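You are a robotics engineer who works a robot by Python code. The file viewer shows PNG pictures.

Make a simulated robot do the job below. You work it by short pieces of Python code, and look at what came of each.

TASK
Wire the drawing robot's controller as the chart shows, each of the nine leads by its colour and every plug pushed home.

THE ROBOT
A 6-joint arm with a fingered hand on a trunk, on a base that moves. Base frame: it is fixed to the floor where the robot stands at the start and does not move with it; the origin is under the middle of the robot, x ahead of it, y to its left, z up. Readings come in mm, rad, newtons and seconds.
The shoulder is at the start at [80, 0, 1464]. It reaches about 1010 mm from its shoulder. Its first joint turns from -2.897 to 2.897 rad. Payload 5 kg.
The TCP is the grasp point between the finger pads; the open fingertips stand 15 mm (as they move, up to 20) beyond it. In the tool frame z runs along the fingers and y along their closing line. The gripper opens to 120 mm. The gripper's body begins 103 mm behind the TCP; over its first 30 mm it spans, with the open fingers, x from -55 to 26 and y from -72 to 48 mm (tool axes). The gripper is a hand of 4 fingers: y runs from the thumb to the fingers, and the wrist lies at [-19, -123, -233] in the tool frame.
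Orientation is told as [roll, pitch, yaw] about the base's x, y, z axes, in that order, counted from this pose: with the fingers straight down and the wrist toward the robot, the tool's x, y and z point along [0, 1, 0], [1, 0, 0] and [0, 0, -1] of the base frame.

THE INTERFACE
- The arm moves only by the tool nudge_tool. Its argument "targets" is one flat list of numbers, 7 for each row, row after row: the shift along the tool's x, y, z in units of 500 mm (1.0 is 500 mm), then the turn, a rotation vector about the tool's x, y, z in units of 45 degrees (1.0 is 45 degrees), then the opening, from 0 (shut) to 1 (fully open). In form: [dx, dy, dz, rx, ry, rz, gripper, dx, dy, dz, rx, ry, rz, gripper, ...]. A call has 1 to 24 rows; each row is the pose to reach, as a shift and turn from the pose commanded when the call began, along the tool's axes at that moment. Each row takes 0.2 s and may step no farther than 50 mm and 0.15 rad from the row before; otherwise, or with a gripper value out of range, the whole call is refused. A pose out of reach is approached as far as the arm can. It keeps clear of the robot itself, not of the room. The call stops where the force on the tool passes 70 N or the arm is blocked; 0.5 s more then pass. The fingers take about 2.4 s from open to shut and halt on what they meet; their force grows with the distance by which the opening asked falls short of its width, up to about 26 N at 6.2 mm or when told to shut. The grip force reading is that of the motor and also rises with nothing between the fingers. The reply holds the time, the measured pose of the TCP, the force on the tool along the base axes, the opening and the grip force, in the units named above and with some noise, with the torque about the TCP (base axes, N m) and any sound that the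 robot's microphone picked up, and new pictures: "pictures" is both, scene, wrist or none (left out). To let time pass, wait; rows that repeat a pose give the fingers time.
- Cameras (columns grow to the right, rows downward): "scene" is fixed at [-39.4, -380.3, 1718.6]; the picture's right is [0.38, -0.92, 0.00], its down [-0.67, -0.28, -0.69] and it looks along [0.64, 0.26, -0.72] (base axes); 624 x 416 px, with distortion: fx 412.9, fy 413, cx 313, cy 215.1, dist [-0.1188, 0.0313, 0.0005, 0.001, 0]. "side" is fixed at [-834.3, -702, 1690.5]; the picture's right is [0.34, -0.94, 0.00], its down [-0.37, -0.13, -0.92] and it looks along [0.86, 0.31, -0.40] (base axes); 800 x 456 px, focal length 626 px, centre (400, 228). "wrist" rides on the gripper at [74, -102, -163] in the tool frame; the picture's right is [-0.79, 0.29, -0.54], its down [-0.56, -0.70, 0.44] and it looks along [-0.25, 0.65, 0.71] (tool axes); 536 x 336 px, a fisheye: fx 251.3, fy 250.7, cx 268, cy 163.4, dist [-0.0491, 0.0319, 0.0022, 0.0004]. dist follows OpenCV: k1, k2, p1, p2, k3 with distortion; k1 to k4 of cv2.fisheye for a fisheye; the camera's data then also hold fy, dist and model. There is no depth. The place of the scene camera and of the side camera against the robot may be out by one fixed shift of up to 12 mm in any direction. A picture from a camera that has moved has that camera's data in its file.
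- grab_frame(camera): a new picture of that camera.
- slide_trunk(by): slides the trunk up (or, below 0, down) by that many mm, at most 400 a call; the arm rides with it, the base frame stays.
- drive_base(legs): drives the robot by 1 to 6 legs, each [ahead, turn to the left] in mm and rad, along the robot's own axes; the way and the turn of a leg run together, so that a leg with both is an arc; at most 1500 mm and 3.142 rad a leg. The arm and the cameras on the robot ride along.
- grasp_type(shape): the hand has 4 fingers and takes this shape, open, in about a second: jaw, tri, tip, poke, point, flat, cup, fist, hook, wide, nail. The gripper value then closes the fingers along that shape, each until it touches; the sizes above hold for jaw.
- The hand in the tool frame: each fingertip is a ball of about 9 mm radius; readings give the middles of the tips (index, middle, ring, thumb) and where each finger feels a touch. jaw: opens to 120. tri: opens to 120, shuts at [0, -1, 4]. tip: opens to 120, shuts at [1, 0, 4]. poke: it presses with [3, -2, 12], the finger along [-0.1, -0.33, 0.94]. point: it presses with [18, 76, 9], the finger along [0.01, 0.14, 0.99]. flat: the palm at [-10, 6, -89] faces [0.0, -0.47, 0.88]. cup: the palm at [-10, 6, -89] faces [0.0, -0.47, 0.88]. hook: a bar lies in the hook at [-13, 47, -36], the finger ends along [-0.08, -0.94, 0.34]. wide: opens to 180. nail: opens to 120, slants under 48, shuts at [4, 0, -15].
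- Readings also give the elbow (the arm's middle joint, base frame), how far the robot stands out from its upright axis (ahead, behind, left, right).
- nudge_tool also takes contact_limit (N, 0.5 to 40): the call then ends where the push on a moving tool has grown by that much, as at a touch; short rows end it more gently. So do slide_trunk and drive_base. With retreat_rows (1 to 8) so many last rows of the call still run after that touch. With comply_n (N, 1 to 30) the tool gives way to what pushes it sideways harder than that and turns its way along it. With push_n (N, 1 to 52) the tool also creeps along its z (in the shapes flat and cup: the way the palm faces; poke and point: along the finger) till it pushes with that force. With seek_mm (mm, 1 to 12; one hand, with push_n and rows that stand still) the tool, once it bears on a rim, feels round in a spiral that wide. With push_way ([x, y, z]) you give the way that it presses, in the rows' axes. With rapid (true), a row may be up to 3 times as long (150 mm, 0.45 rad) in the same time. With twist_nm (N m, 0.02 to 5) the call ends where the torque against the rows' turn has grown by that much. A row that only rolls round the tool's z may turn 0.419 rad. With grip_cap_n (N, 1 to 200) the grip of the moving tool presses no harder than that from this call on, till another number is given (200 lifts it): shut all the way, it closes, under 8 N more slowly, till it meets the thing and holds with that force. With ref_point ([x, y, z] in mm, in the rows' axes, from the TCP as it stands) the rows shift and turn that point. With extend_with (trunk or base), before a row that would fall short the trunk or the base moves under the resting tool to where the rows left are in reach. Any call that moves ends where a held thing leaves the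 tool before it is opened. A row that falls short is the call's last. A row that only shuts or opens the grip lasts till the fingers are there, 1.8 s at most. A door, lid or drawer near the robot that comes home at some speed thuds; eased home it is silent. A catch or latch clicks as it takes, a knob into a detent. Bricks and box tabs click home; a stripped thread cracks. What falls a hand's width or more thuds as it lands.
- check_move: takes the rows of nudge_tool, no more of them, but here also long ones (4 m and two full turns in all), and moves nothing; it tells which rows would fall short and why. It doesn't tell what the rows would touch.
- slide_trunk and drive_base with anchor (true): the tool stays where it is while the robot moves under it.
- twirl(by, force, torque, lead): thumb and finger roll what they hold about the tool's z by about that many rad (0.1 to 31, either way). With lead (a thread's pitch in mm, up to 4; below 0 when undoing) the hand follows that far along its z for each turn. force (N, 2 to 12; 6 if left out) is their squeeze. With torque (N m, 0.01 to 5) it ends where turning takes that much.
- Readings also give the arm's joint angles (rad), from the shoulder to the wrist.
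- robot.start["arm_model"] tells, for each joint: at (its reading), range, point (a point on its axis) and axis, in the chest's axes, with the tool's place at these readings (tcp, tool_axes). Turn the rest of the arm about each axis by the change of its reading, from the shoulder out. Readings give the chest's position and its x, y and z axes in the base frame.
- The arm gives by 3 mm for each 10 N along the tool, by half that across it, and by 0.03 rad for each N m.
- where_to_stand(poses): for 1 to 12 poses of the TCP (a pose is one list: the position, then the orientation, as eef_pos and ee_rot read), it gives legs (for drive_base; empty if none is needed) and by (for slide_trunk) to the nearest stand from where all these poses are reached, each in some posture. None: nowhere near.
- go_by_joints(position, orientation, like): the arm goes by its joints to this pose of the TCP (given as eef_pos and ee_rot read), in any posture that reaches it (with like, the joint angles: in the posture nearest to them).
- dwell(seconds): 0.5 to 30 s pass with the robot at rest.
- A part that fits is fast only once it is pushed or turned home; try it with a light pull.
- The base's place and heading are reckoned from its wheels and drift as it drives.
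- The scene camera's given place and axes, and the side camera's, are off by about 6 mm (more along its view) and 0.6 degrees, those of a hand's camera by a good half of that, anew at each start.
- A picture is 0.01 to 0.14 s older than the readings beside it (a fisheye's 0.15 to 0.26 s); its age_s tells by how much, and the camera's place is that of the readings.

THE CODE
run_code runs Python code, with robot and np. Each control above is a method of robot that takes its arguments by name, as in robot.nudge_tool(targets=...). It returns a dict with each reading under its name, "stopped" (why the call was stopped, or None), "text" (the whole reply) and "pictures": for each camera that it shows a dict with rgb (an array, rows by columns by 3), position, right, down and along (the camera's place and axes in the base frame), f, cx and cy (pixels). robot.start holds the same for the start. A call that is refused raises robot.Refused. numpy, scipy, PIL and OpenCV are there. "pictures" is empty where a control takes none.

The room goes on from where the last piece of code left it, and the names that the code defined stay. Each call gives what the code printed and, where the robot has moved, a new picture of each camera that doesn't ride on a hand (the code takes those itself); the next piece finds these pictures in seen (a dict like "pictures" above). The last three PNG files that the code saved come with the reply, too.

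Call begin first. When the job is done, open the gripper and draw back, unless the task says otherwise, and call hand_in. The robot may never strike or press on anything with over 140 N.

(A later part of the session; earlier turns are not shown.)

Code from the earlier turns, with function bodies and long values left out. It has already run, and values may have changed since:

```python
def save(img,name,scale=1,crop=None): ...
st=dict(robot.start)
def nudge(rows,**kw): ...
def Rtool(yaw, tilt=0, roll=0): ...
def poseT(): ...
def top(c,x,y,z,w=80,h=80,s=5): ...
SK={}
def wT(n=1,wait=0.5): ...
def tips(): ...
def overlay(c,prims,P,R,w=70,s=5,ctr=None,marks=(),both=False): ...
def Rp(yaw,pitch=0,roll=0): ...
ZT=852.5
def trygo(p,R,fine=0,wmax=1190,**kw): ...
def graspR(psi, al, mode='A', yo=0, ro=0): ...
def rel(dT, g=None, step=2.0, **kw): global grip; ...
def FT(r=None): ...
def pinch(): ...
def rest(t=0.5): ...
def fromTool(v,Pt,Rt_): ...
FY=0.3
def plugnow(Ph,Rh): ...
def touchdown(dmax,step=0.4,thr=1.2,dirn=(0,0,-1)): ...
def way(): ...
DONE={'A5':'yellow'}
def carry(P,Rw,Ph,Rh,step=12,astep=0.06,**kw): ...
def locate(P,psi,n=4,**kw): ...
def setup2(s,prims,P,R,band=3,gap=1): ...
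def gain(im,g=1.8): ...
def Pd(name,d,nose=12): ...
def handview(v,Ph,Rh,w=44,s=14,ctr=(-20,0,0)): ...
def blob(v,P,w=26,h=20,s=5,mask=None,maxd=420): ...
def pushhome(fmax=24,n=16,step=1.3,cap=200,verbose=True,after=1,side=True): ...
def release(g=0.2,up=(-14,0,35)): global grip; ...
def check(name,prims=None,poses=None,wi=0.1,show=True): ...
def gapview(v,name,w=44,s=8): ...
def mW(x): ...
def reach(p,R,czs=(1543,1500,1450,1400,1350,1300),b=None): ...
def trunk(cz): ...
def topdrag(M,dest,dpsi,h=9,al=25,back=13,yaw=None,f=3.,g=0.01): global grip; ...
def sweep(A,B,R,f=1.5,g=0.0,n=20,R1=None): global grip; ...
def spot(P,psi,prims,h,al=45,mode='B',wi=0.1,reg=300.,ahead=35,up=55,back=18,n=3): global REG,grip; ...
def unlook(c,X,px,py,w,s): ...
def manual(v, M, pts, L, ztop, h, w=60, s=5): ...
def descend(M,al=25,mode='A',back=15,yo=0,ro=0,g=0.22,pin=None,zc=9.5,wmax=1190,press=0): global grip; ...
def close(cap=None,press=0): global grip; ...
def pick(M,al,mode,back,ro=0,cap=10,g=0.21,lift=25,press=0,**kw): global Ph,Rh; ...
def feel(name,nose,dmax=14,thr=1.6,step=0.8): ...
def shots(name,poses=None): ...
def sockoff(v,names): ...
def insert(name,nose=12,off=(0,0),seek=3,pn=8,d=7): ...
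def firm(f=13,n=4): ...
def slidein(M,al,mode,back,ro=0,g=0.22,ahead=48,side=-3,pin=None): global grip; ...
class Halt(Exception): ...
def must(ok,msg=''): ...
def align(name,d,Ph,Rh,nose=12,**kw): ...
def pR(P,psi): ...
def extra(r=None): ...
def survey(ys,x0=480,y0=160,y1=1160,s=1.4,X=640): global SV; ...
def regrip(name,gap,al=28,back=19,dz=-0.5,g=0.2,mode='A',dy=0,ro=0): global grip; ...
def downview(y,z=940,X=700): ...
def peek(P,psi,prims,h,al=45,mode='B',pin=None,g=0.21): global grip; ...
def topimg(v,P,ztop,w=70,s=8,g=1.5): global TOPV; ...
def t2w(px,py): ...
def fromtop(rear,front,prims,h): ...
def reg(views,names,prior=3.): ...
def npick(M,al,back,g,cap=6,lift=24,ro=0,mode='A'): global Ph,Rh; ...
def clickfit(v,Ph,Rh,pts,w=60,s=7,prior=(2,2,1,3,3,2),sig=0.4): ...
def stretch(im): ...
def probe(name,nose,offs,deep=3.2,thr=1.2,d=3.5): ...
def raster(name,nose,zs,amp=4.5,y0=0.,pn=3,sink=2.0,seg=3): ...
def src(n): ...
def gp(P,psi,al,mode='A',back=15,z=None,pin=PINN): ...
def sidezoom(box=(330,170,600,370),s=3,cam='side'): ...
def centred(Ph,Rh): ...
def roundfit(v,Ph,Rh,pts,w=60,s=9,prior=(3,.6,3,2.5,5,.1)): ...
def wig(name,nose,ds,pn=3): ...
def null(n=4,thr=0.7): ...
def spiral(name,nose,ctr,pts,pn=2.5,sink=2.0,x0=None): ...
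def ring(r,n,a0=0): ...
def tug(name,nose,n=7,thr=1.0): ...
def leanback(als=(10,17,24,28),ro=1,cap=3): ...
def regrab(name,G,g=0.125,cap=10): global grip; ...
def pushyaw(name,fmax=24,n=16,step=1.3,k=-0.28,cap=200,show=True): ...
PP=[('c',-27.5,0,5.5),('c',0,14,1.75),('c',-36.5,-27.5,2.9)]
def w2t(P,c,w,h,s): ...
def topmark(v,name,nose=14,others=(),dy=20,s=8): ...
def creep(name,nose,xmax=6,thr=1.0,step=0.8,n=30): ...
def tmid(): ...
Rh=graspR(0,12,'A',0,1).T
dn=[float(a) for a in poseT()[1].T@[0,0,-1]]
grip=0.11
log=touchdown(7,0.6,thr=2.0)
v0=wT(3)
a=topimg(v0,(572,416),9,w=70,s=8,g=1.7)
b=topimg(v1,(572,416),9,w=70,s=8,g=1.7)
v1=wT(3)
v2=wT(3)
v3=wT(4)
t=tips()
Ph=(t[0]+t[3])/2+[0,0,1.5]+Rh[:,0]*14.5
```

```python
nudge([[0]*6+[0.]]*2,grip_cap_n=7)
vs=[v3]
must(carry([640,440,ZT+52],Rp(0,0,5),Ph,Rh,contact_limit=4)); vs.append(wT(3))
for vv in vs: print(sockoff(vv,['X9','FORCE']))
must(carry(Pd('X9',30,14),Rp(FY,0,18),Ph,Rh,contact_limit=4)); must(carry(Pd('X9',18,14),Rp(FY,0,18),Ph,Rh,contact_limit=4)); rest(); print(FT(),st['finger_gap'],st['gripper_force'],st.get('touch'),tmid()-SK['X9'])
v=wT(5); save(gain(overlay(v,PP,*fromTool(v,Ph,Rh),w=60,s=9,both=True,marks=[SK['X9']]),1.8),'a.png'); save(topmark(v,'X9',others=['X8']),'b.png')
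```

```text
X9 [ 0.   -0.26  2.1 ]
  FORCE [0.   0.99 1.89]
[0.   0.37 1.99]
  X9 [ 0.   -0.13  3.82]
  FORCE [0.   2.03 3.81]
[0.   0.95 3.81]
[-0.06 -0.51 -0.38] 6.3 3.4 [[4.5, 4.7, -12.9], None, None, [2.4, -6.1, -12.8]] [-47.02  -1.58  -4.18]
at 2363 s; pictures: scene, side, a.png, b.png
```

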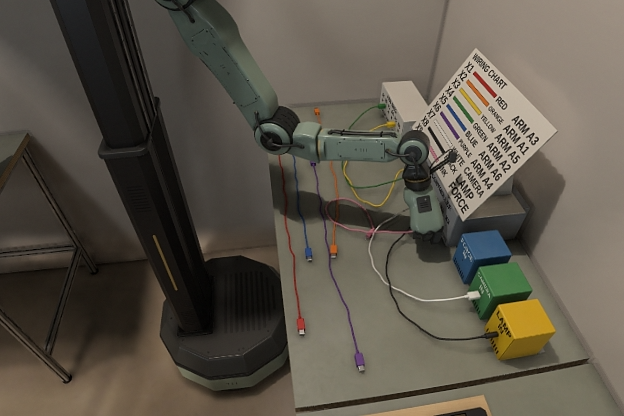

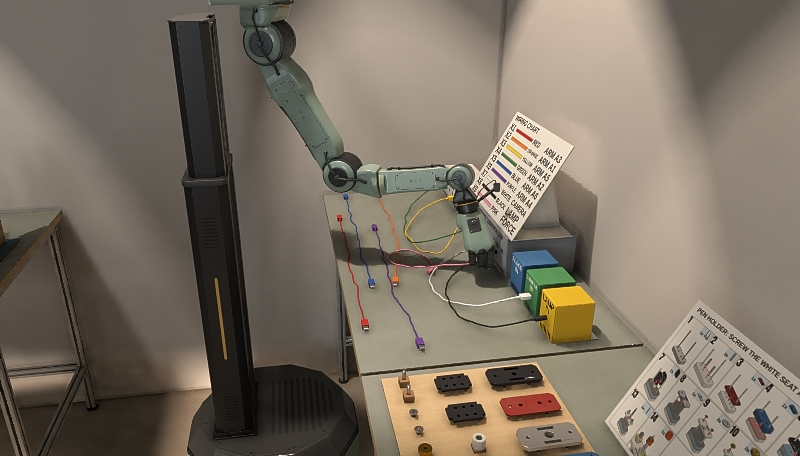

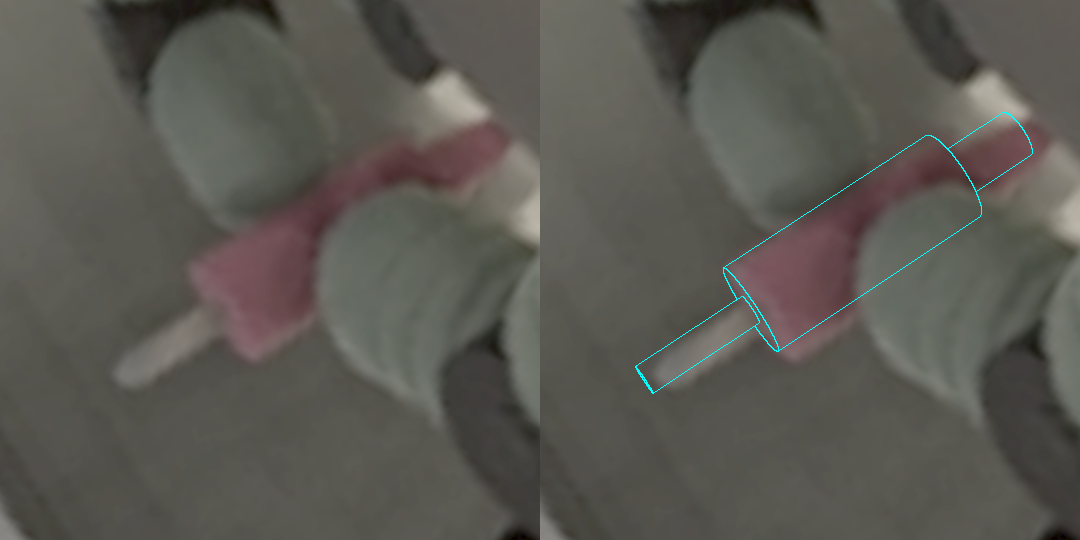

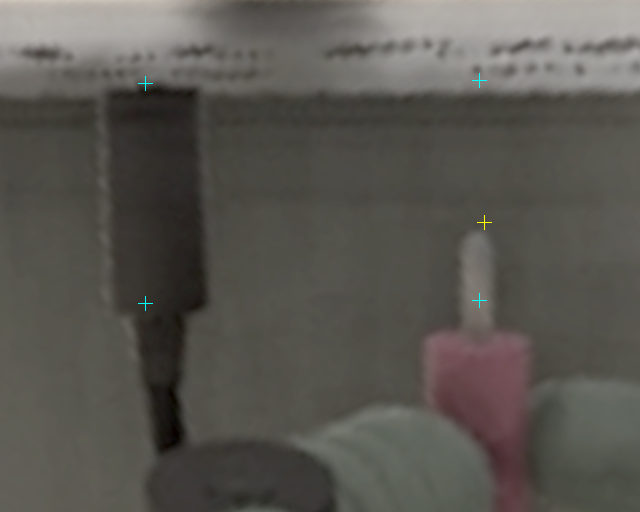

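```python
rel([7,-0.8,3.2],step=1.5); rest(); print(tmid()-SK['X9']); v=wT(3); a=topmark(v,'X9',others=['X8'],s=7)
rel([6,0,0],step=1.5); e,F=creep('X9',14,xmax=8,thr=0.9); print(tmid()-SK['X9'])
v=wT(3); save(np.hstack([a,topmark(v,'X9',others=['X8'],s=7)]),'a.png')
```

```text
[-39.61  -1.92  -0.48]
(-0.8|0.4 0.1 -0.2) (-0.4|0.3 -0.2 0.3) (-0.4|-0.3 -0.3 -0.1) (2.3|0.5 -0.5 -0.0) (4.1|0.2 -0.1 -0.3) (4.4|-0.3 -0.4 0.0) (4.4|-1.2 -0.3 -0.4) [ 4.39 -2.57  1.43] 6.3 3.6
[-24.17  -3.21  -0.68]
at 2380 s; pictures: scene, side, a.png
```

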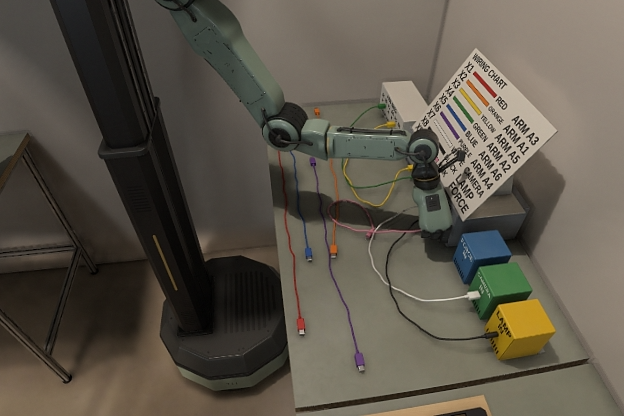

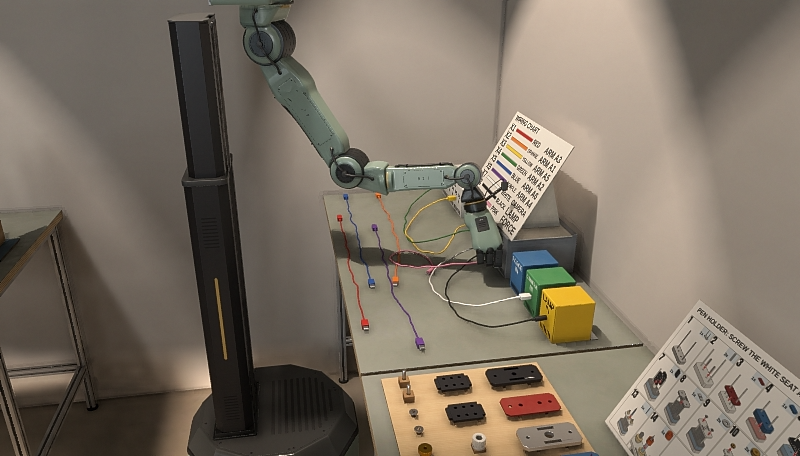

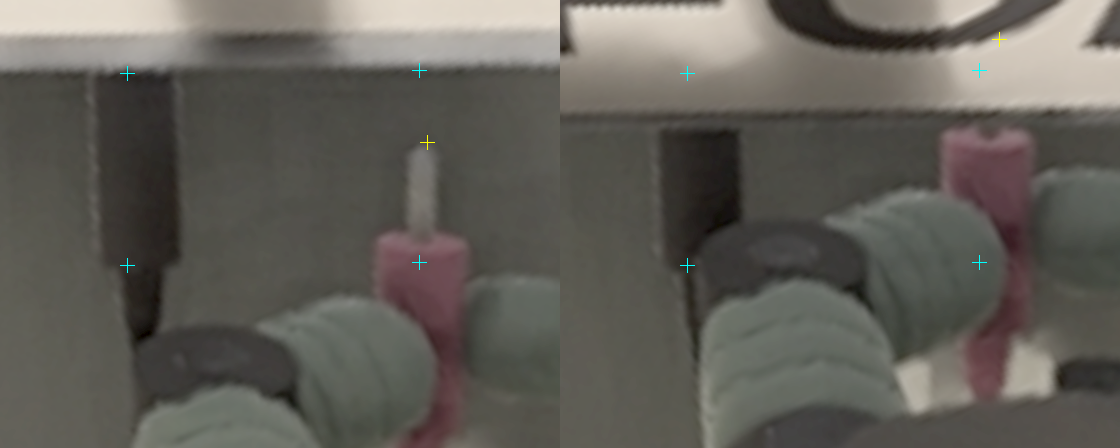

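```python
ims=[]
for i,pn in enumerate((2,2.5,3)):
    dt=poseT()[1].T@np.array([0,0,1.0]); n=3
    nudge([list(dt*min(j,n)/n/500)+[0,0,0,grip] for j in range(1,n+8)],push_n=pn,push_way=way()); rest(); print(tmid()-SK['X9'],FT(),st['finger_gap'],st['gripper_force'],extra())
    v=wT(3); ims.append(topmark(v,'X9',others=['X8'],s=6))
    if FT()[2]<-1.2: break
save(np.hstack(ims),'a.png')
```

```text
[-24.95  -1.81   0.23] [-1.91 -0.18 -0.22] 6.3 3.4 []
[-23.2   -2.01  -1.32] [-1.92  0.32 -0.03] 6.3 3.0 []
[-21.39   0.01  -1.83] [-1.17 -0.07 -0.39] 6.2 2.5 []
at 2390 s; pictures: scene, side, a.png
```

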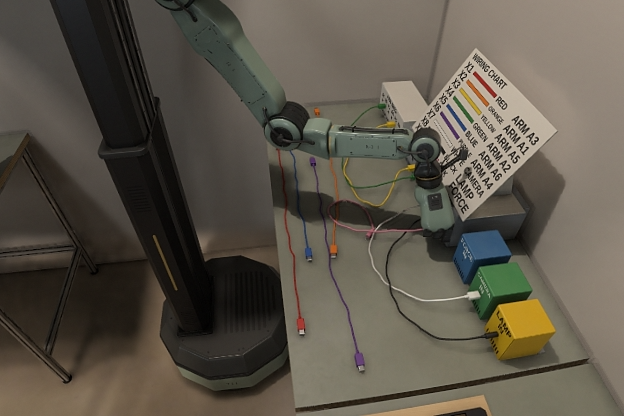

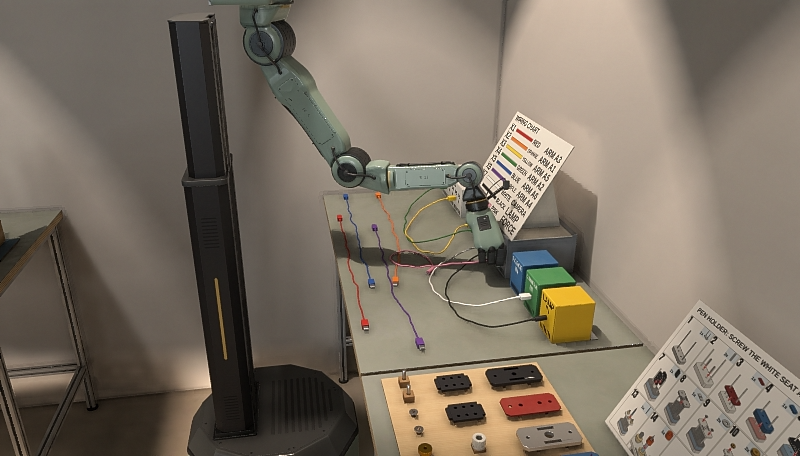

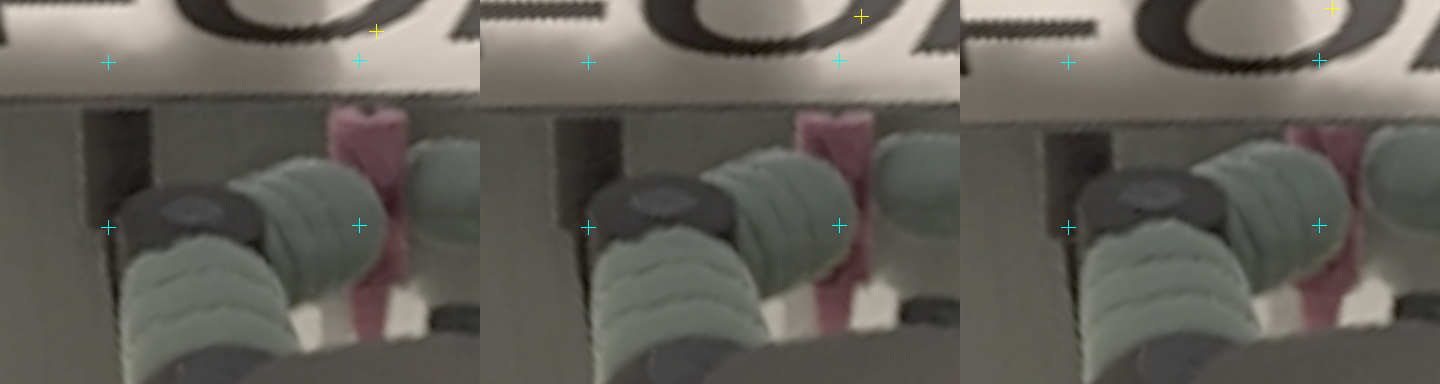

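```python
leanback(als=(17,23,28),ro=19,cap=2.5)
v=wT(4); save(topmark(v,'X9',others=['X8'],s=9),'a.png'); print(tmid()-SK['X9'],pinch()-SK['X9'],v['position'])
```

```text
[-0.88 -0.12 -0.31] 6.3 2.6
[742.2  486.16 898.39] [ 1.05 -1.3  -8.4 ]
17 [744.52 484.93 906.17] [-0.44 -0.5  -0.04] 6.3 2.9
23 [740.25 483.98 905.57] [-0.17  0.06 -0.49] 5.4 2.7
28 [741.1  482.64 904.78] [-0.14  0.37 -0.29] 5.4 2.4
[-23.    -0.13  -3.63] [-22.71  -2.91   4.6 ] [ 736.8   527.29 1096.23]
at 2397 s; pictures: scene, side, a.png
```

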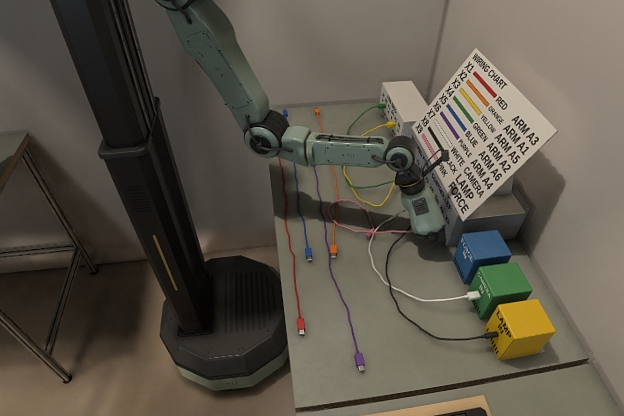

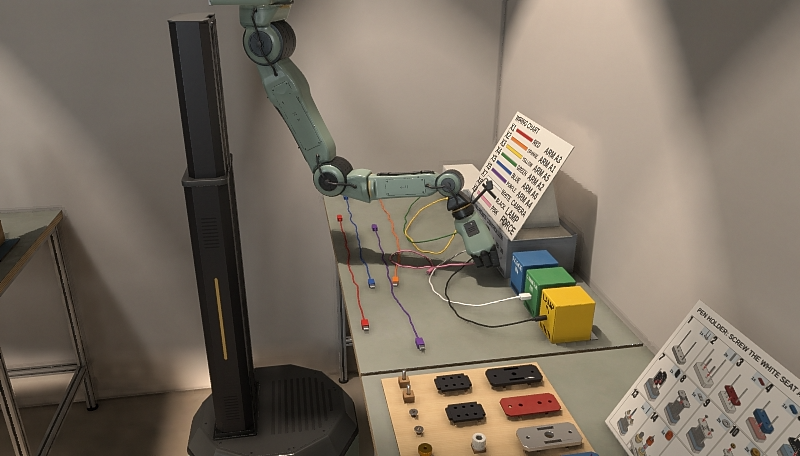

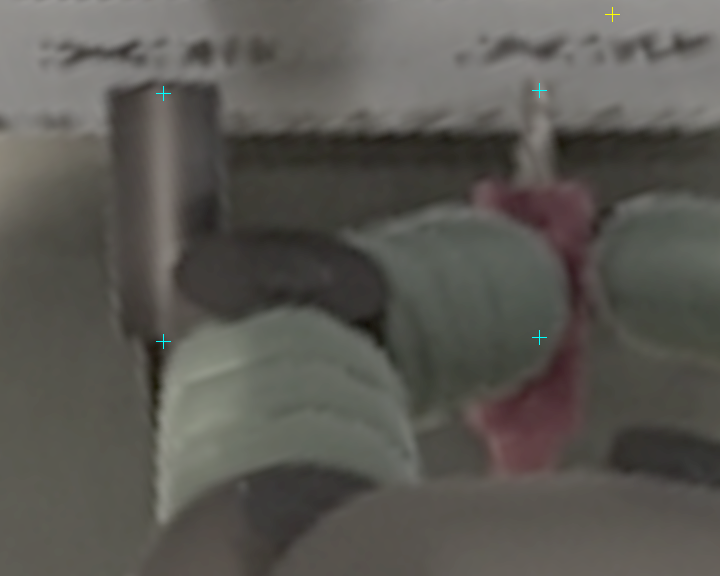

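```python
ims=[]
nudge([[0]*6+[0.]]*2,grip_cap_n=4)
for i in range(6):
    rel([1.2,0,0.8 if i<4 else 0],step=0.7); rest(); print(tmid()-SK['X9'],FT(),st['finger_gap'],st['gripper_force'],st.get('touch'))
    if i%2==1 or FT()[0]<-2.2: ims.append(topmark(wT(3),'X9',others=['X8'],s=6))
    if FT()[0]<-2.2: break
save(np.hstack(ims),'a.png')
```

```text
[-20.65  -1.28  -3.06] [-0.38  0.16 -0.19] 5.5 3.5 [[-1.2, 4.5, -7.7], None, None, [0.9, -6.0, -6.3]]
[-19.92  -0.51  -3.55] [-0.94  0.12 -0.34] 5.4 3.3 [[-1.7, 5.3, -8.0], None, None, [-0.7, -5.9, -7.5]]
[-17.98  -1.2   -0.45] [-0.76  0.3  -0.1 ] 5.4 3.0 [[-0.5, 5.4, -8.0], None, None, [-0.2, -6.1, -8.0]]
[-17.38  -0.54  -1.17] [-0.99  0.24 -0.71] 5.4 2.7 [[-0.6, 5.1, -7.5], None, None, [-0.9, -7.1, -7.4]]
[-16.18  -2.17  -2.31] [-0.72 -0.1  -0.85] 5.1 2.9 [[-1.0, 6.6, -7.1], None, None, [-1.2, -5.6, -8.5]]
[-14.55  -1.17  -2.9 ] [-0.59 -0.27 -0.53] 4.9 3.2 [[-0.6, 6.4, -7.4], None, None, [-1.1, -6.1, -7.7]]
at 2407 s; pictures: scene, side, a.png
```

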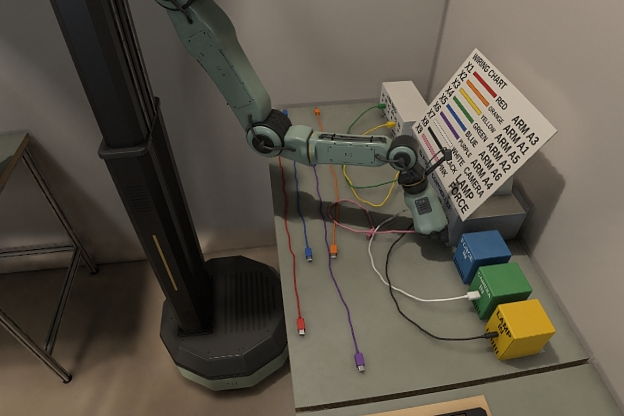

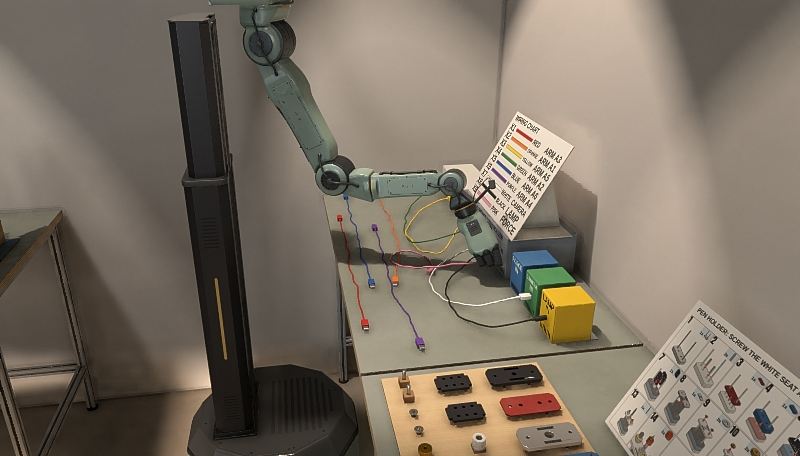

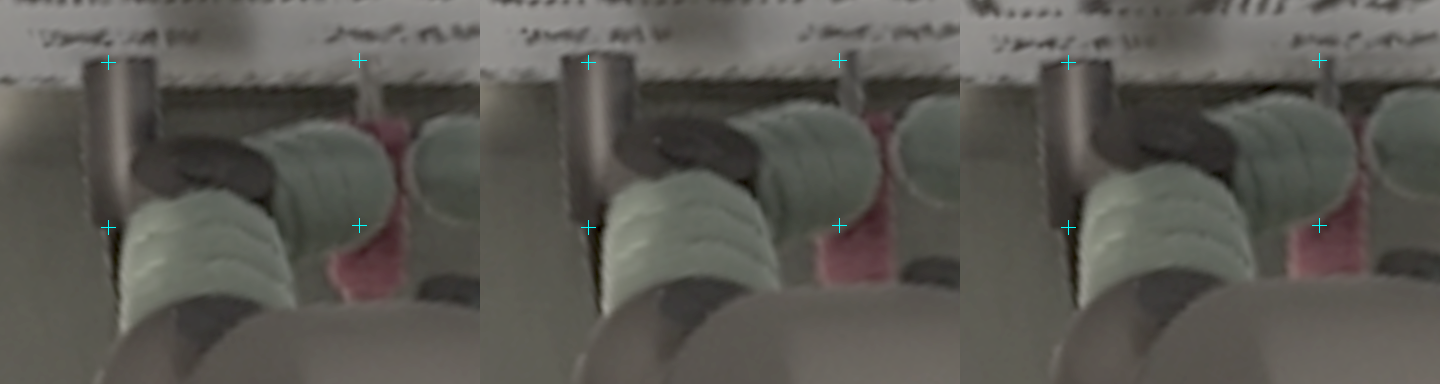

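```python
grip=0.14; nudge([[0]*6+[grip]]*2); rest(); v=wT(3); a=topmark(v,'X9',others=['X8'],s=6)
G=np.array([736.5,SK['X9'][1]-1.7,896.5])
rel([G[0]-pinch()[0],0,0],step=2); rest()
for i in range(2):
    rel((G-pinch())*(1 if i==0 else .6),step=1.5,contact_limit=2.5); rest(); print(pinch()-G,FT(),st.get('touch'))
v=wT(3); b=topmark(v,'X9',others=['X8'],s=6); save(np.hstack([a,b]),'a.png')
```

```text
[-1.84 -0.11 -0.21] [0.26 0.08 0.22] None
[-0.79  0.9  -0.41] [-0.13 -0.11 -0.11] None
at 2416 s; pictures: scene, side, a.png
```

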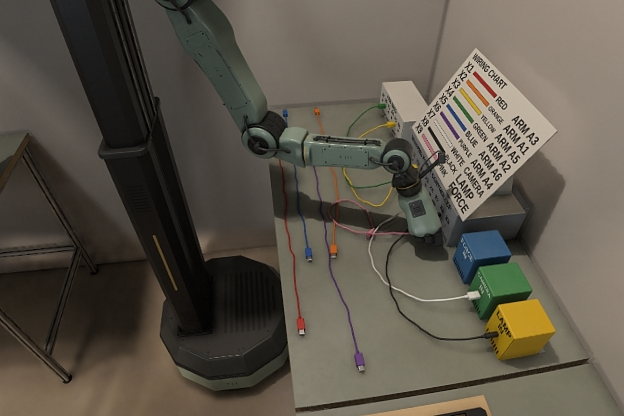

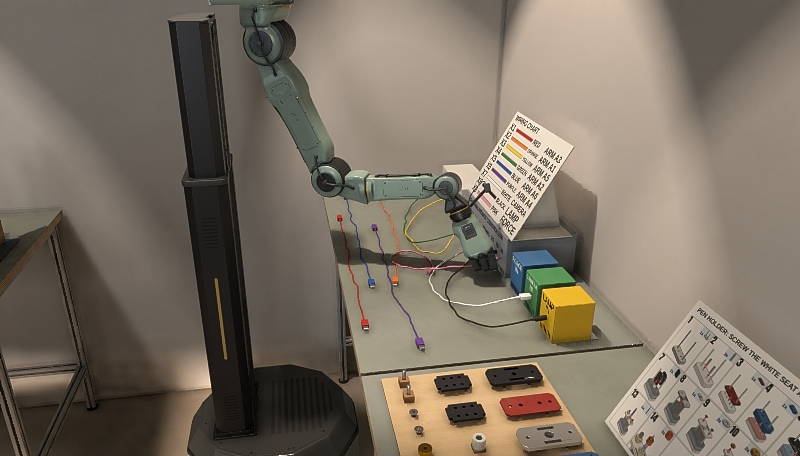

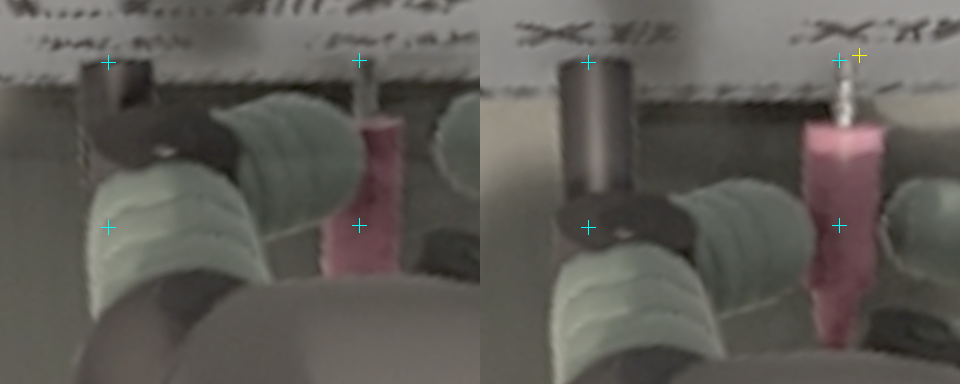

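```python
grip=0.; nudge([[0]*6+[0.]]*4,grip_cap_n=7); rest(); print(st['finger_gap'],st['gripper_force'],st.get('touch'),FT(),tmid()-SK['X9'])
ims=[topmark(wT(3),'X9',others=['X8'],s=6)]
for i in range(5):
    F=FT(); rel([0.7 if F[0]>-2 else 0.2,np.clip(F[1]*.2,-.4,.4),1.1],step=0.7); rest(); print(tmid()-SK['X9'],FT(),st['finger_gap'],st['gripper_force'],st.get('touch'))
    if FT()[2]<-1.3 or tmid()[2]>SK['X9'][2]+1.2: break
ims.append(topmark(wT(3),'X9',others=['X8'],s=6)); save(np.hstack(ims),'a.png')
```

```text
6.5 7.4 [[4.8, 4.8, -14.0], None, None, [2.8, -7.5, -14.1]] [-0.5  -0.67 -0.24] [-27.93  -0.11  -4.42]
[-27.73  -0.93  -2.74] [-0.3  -0.26  0.09] 7.0 6.9 [[5.0, 4.7, -14.4], None, None, [3.0, -7.4, -14.4]]
[-26.63  -2.32  -1.52] [-2.08 -0.42 -0.94] 7.0 7.1 [[5.2, 5.7, -14.2], None, None, [3.7, -6.6, -15.6]]
[-27.05  -0.15  -0.85] [-2.28 -0.22 -1.14] 7.0 7.2 [[4.7, 4.5, -13.1], None, None, [2.0, -7.7, -15.2]]
[-27.98  -2.58  -0.78] [-2.43 -0.56 -1.03] 6.9 7.0 [[3.9, 6.2, -13.2], None, None, [1.7, -7.5, -14.7]]
[-26.77  -0.51   0.9 ] [-1.01 -0.29 -0.24] 6.7 2.9 [[4.3, 4.5, -13.3], None, None, [1.0, -6.8, -13.6]]
at 2424 s; pictures: scene, side, a.png
```

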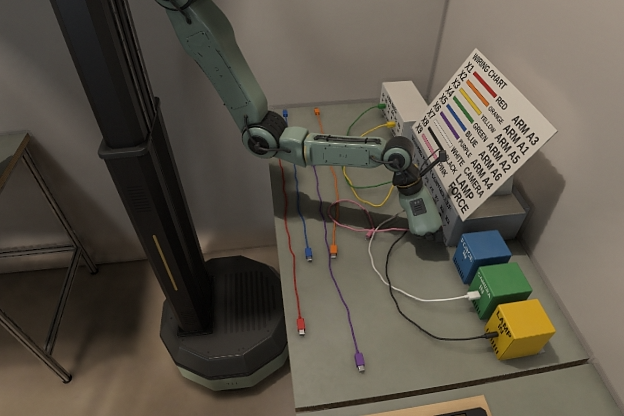

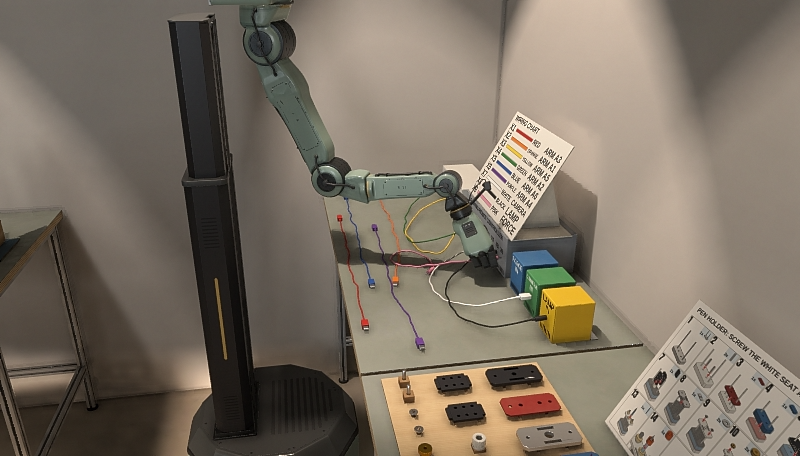

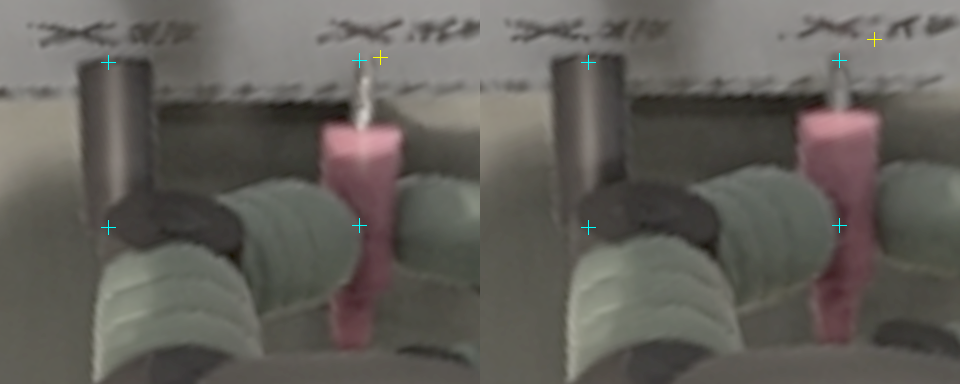

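```python
y=pinch()[1]
grip=0.125; nudge([[0]*6+[grip]]*2); rest()
G=np.array([736.5,y+1.6,893.8])
for i in range(2):
    rel((G-pinch())*(1 if i==0 else .6),step=1.5,contact_limit=2.5); rest(); print(pinch()-G,FT(),st.get('touch'))
grip=0.; nudge([[0]*6+[0.]]*4,grip_cap_n=10); rest(); print(st['finger_gap'],st['gripper_force'],st.get('touch'),FT(),tmid()-SK['X9'])
ims=[topmark(wT(3),'X9',others=['X8'],s=6)]
for i in range(6):
    F=FT(); rel([0.6 if F[0]>-2 else 0.,np.clip(F[1]*.2,-.4,.4),1.0],step=0.7); rest(); print(tmid()-SK['X9'],FT(),st['finger_gap'],st['gripper_force'],st.get('touch'))
    if FT()[2]<-1.5 or tmid()[2]>SK['X9'][2]+0.2: break
ims.append(topmark(wT(3),'X9',others=['X8'],s=6)); save(np.hstack(ims),'a.png')
```

```text
[ 0.98 -0.99  0.31] [-1.16 -0.16  0.98] [None, None, None, [3.1, -36.5, -12.1]]
[0.04 0.01 0.93] [-1.42 -1.28  0.96] [None, None, None, [3.0, -38.0, -12.6]]
6.2 10.4 [[5.7, 6.0, -16.7], None, None, [4.1, -7.3, -19.7]] [-0.75 -0.58  0.23] [-27.06  -0.34  -3.5 ]
[-26.99  -0.85  -2.99] [-1.09 -0.83 -0.77] 6.2 9.9 [[6.2, 6.1, -17.6], None, None, [3.9, -6.5, -18.5]]
[-27.96  -1.04  -3.45] [-2.37 -0.69 -1.46] 6.2 9.9 [[6.1, 6.7, -16.6], None, None, [3.5, -5.7, -18.8]]
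[-27.15   0.3   -2.87] [-2.4  -0.26 -1.84] 6.6 10.1 [[6.1, 5.4, -17.0], None, None, [4.2, -6.2, -18.7]]
at 2436 s; pictures: scene, side, a.png
```

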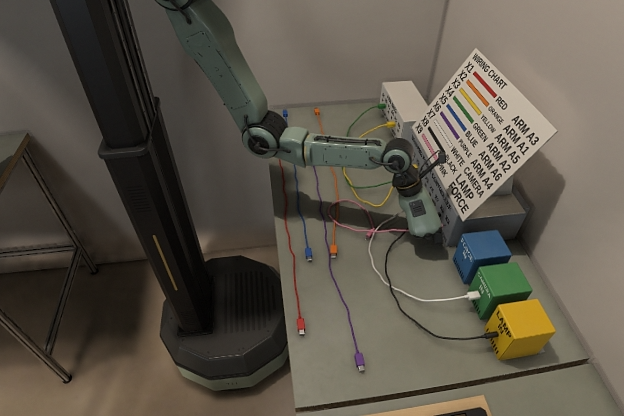

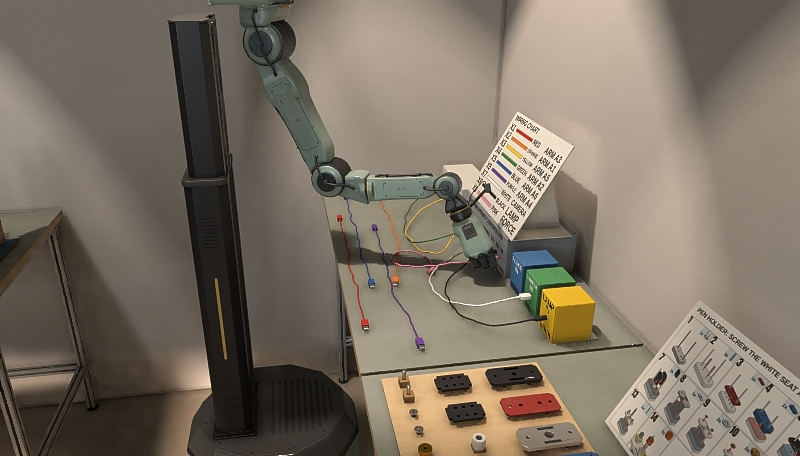

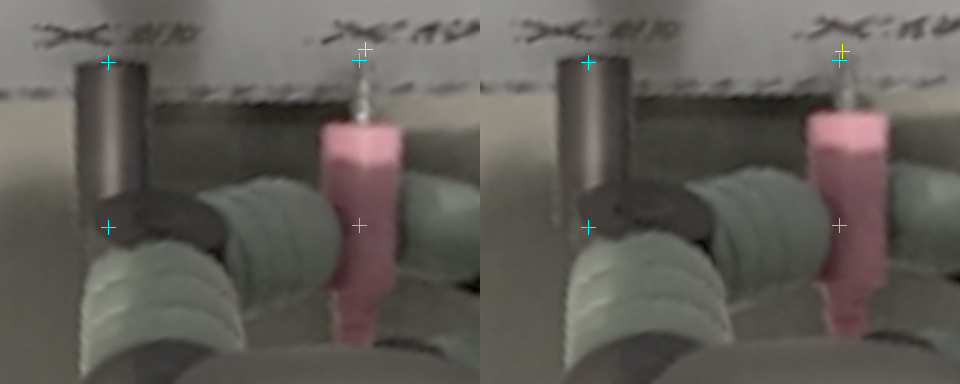

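```python
def turn(ref,rvT,n=4,d=(0,0,0)):
    p,R=poseT(); rv=R.T@np.radians(rvT)/(np.pi/4); dd=R.T@np.array(d,float)
    return nudge([list(dd*j/n/500)+list(rv*j/n)+[grip] for j in range(1,n+1)],ref_point=[float(a) for a in R.T@(np.array(ref)-p)])
tip=np.array([SK['X9'][0]+2,tmid()[1],SK['X9'][2]+0.5])
for i in range(2):
    turn(tip,[3,2.5,0]); rest(); print(tmid()-SK['X9'],FT(),st['finger_gap'],st['gripper_force'],st.get('touch'))
print(null())
print(pushyaw('X9',fmax=22,n=22,k=-0.2,cap=20)); print(tmid()-SK['X9'],st.get('touch'))
```

```text
[-26.38   0.79  -1.2 ] [-1.81 -0.56 -1.71] 6.0 10.6 [[6.7, 5.3, -16.1], None, None, [3.5, -7.3, -18.0]]
[-25.35  -0.29   0.06] [-1.1  -0.82 -1.3 ] 5.8 10.2 [[7.4, 5.1, -15.8], None, None, [3.9, -6.9, -17.8]]
[-1.03 -0.26 -1.28]
[ 1.51 -0.61 -1.06] [-2.19  0.24 -1.18] -0.1 5.8 []
[ 1.19 -1.15 -0.06] [-3.88 -1.24 -1.39] -0.4 5.8 []
[ 2.97 -0.68 -0.26] [-3.3  -1.4  -1.59] -0.8 5.8 []
[ 5.01 -0.95 -1.26] [-4.18 -1.11 -1.91] -0.5 5.8 []
[ 5.28 -0.66  0.34] [-7.27 -0.87 -1.32] -0.8 5.8 []
[ 4.9  -0.59 -0.1 ] [-7.54 -0.77 -1.46] -1.5 5.8 []
[ 5.97 -0.99  0.01] [-10.33  -0.06  -1.93] -1.5 5.8 []
[ 6.25 -3.1  -1.88] [-11.28   1.16  -1.92] -2.1 5.8 []
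[ 6.41 -0.26 -1.76] [-13.35   1.02  -1.64] -2.3 5.9 []
[ 6.33 -1.43 -3.44] [-14.45   1.29  -1.12] -2.6 6.0 []
[ 8.29  0.81 -3.53] [-14.57   3.27  -0.82] -2.9 6.0 []
[ 8.58 -0.81 -2.18] [-16.12   2.01  -0.18] -2.9 6.1 []
[ 9.28 -0.67 -1.99] [-17.14   2.4   -1.26] -3.2 6.1 []
[12.11  0.01 -4.58] [-15.66   2.44  -2.46] -3.4 6.2 []
[12.69 -0.   -4.88] [-16.34   3.56  -2.24] -3.1 5.6 []
[11.66 -0.43 -4.47] [-17.96   2.1   -2.99] -3.4 5.6 []
[13.35  0.95 -4.85] [-19.12   3.6   -0.34] -3.6 5.2 []
[13.46  0.54 -4.45] [-20.03   2.3   -2.19] -3.8 4.7 []
[14.23  0.08 -4.95] [-20.63   2.15  -2.53] -4.1 4.6 []
[18.44 -0.14 -4.63] [-16.49   1.13  -1.85] -4.1 4.1 ['heard: snap']
[18.49 -0.03 -4.63] [-18.09   0.72  -2.01] -3.8 4.1 []
True
[-9.36  0.05 -4.49] [[7.0, 3.7, -16.8], [-16.4, 5.2, -35.9], None, [-0.7, -5.3, -20.5]]
at 2471 s; pictures: scene, side, a.png
```

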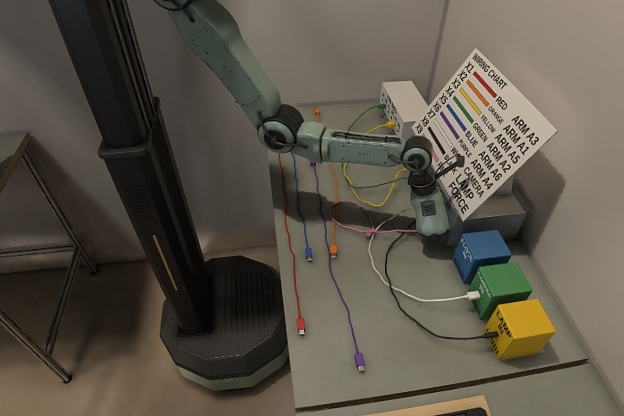

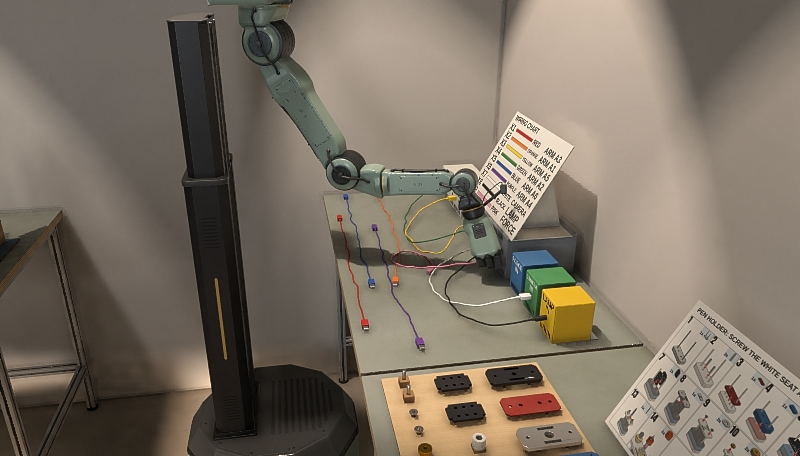

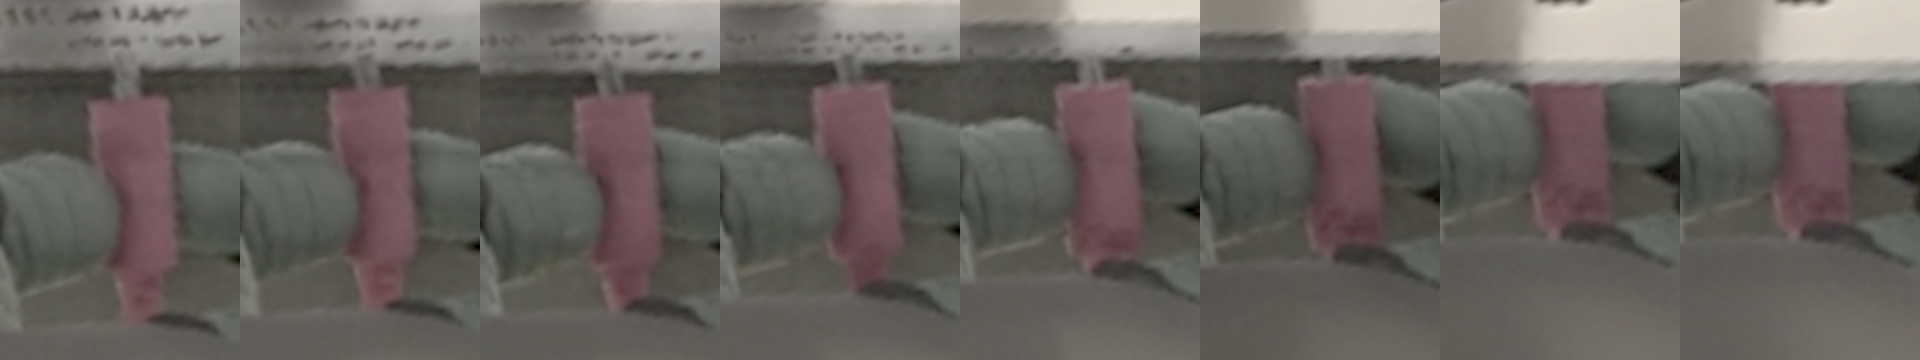

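```python
for i in range(8):
    if FT()[0]>-4: break
    rel([-1.3,0,0.3],step=1); rest()
print(FT(),tmid()-SK['X9'])
grip=0.13; nudge([[0]*6+[grip]]*2); rest(); print(FT(),st.get('touch'),st['finger_gap'])
for i in range(4):
    rel([-1.5,-1.2,3],step=1.5); rest(); print(FT(),st.get('touch'))
rel([-20,-8,25],step=5,contact_limit=5); print(st['stopped']); DONE['X9']='pink'
must(trygo([690,475,975.],graspR(0,15,'A',0,25))); v=wT(5); save(gain(top(v,745,525,901,130,60,8),1.6),'a.png')
im=survey([330,480,630],x0=380,y0=250,y1=850,s=2,X=640); save(gain(im,1.3),'b.png')
```

```text
[-3.32  1.27 -4.65] [-11.02   0.47  -4.46]
[-3.33 -2.34  7.8 ] [None, [-13.2, 2.6, -27.0], None, None] 16.2
[-2.04 -1.21  1.01] [None, [-11.1, 2.2, -26.7], None, [11.7, -17.0, -10.7]]
[-0.28 -0.38 -0.15] None
[ 0.47  0.23 -0.17] None
[-0.23  0.17  0.06] None
None
at 2498 s; pictures: scene, side, a.png, b.png
```

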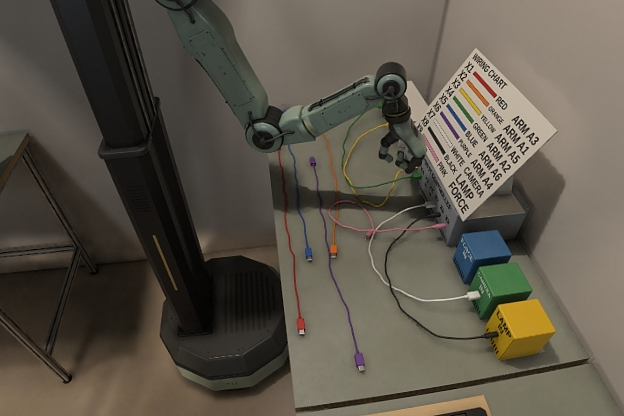

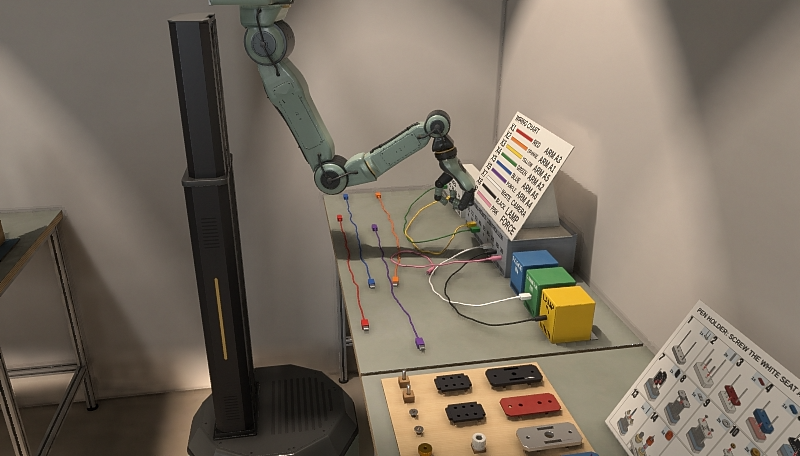

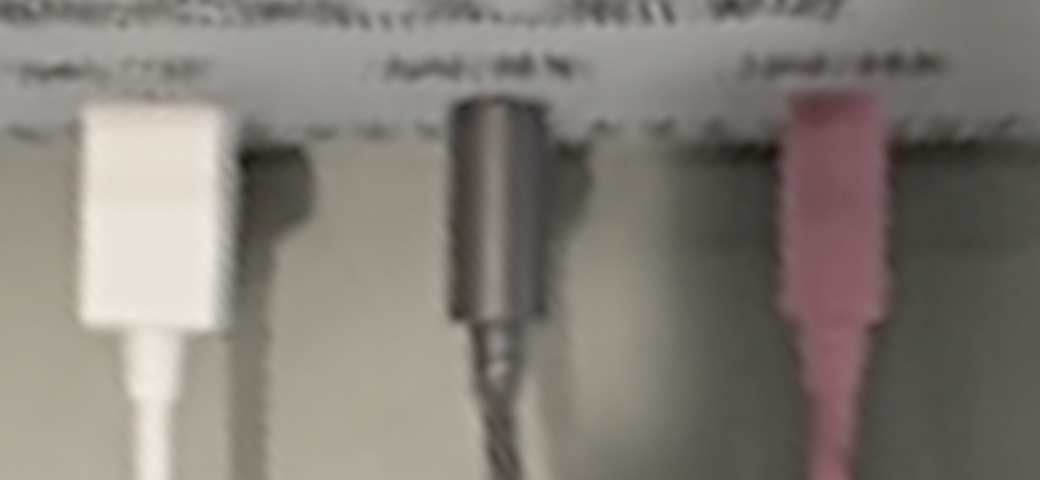

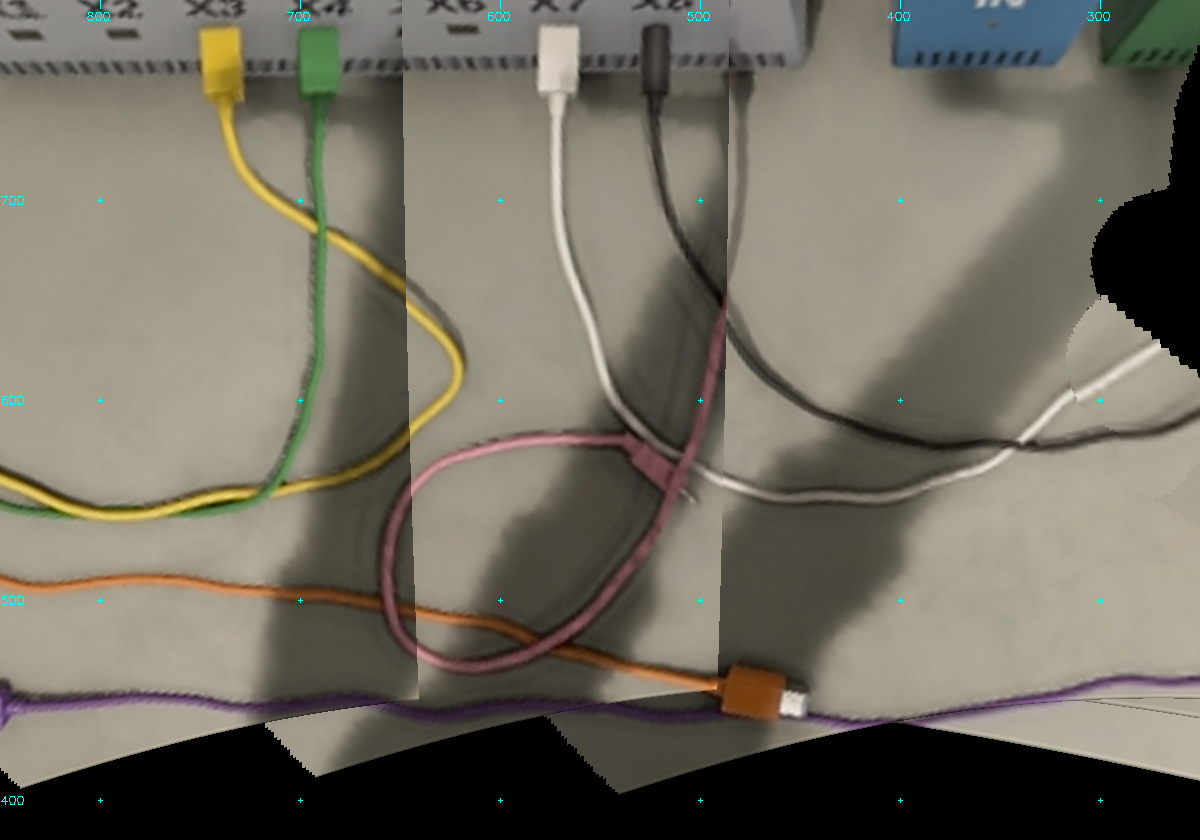

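```python
vs=[]
for p,R in (([560,440,945.],graspR(30,12,'A')),([600,590,945.],graspR(-60,10,'A')),([620,520,945.],Rtool(20,0,10))):
    if trygo(p,R): vs.append(wT(4))
save(np.hstack([gain(top(v,560,550,ZT+5,180,160,3.2),1.5) for v in vs]),'a.png'); print([v['position'] for v in vs])
for h in (-135,-110,-90,-70,-45): print(h,'A',reach(*gp((550,550),h,4),czs=(1560,1520,1480)),'B',reach(*gp((550,550),h,10,'B'),czs=(1560,1520,1480)))
```

```text
SKIP [600. 590. 945.] (array([ 0.07,  0.39,  0.  ,  1.46, -0.62, -2.01,  2.31]), np.float64(97.2), 0.0, np.float64(0.24)) [ 341.52  728.77 1118.68] [ 677.79  707.16 1177.54]
[array([ 542.02,  553.22, 1122.81]), array([ 524.78,  566.39, 1127.49])]
-135 A ['  --  ', '0.09/319', '  --  '] B ['0.98/ 92', '0.88/ 86', '0.78/ 85']
-110 A ['  --  ', '  --  ', '  --  '] B ['0.97/ 68', '0.84/ 62', '0.72/ 61']
-90 A ['0.09/308', '0.00/287', '  --  '] B ['0.98/ 70', '0.84/ 65', '0.72/ 63']
-70 A ['0.16/266', '0.03/252', '  --  '] B ['0.99/ 88', '0.89/ 83', '0.77/ 82']
-45 A ['0.26/206', '0.15/197', '0.05/193'] B ['0.71/123', '0.61/118', '0.52/116']
at 2504 s; pictures: scene, side, a.png
```

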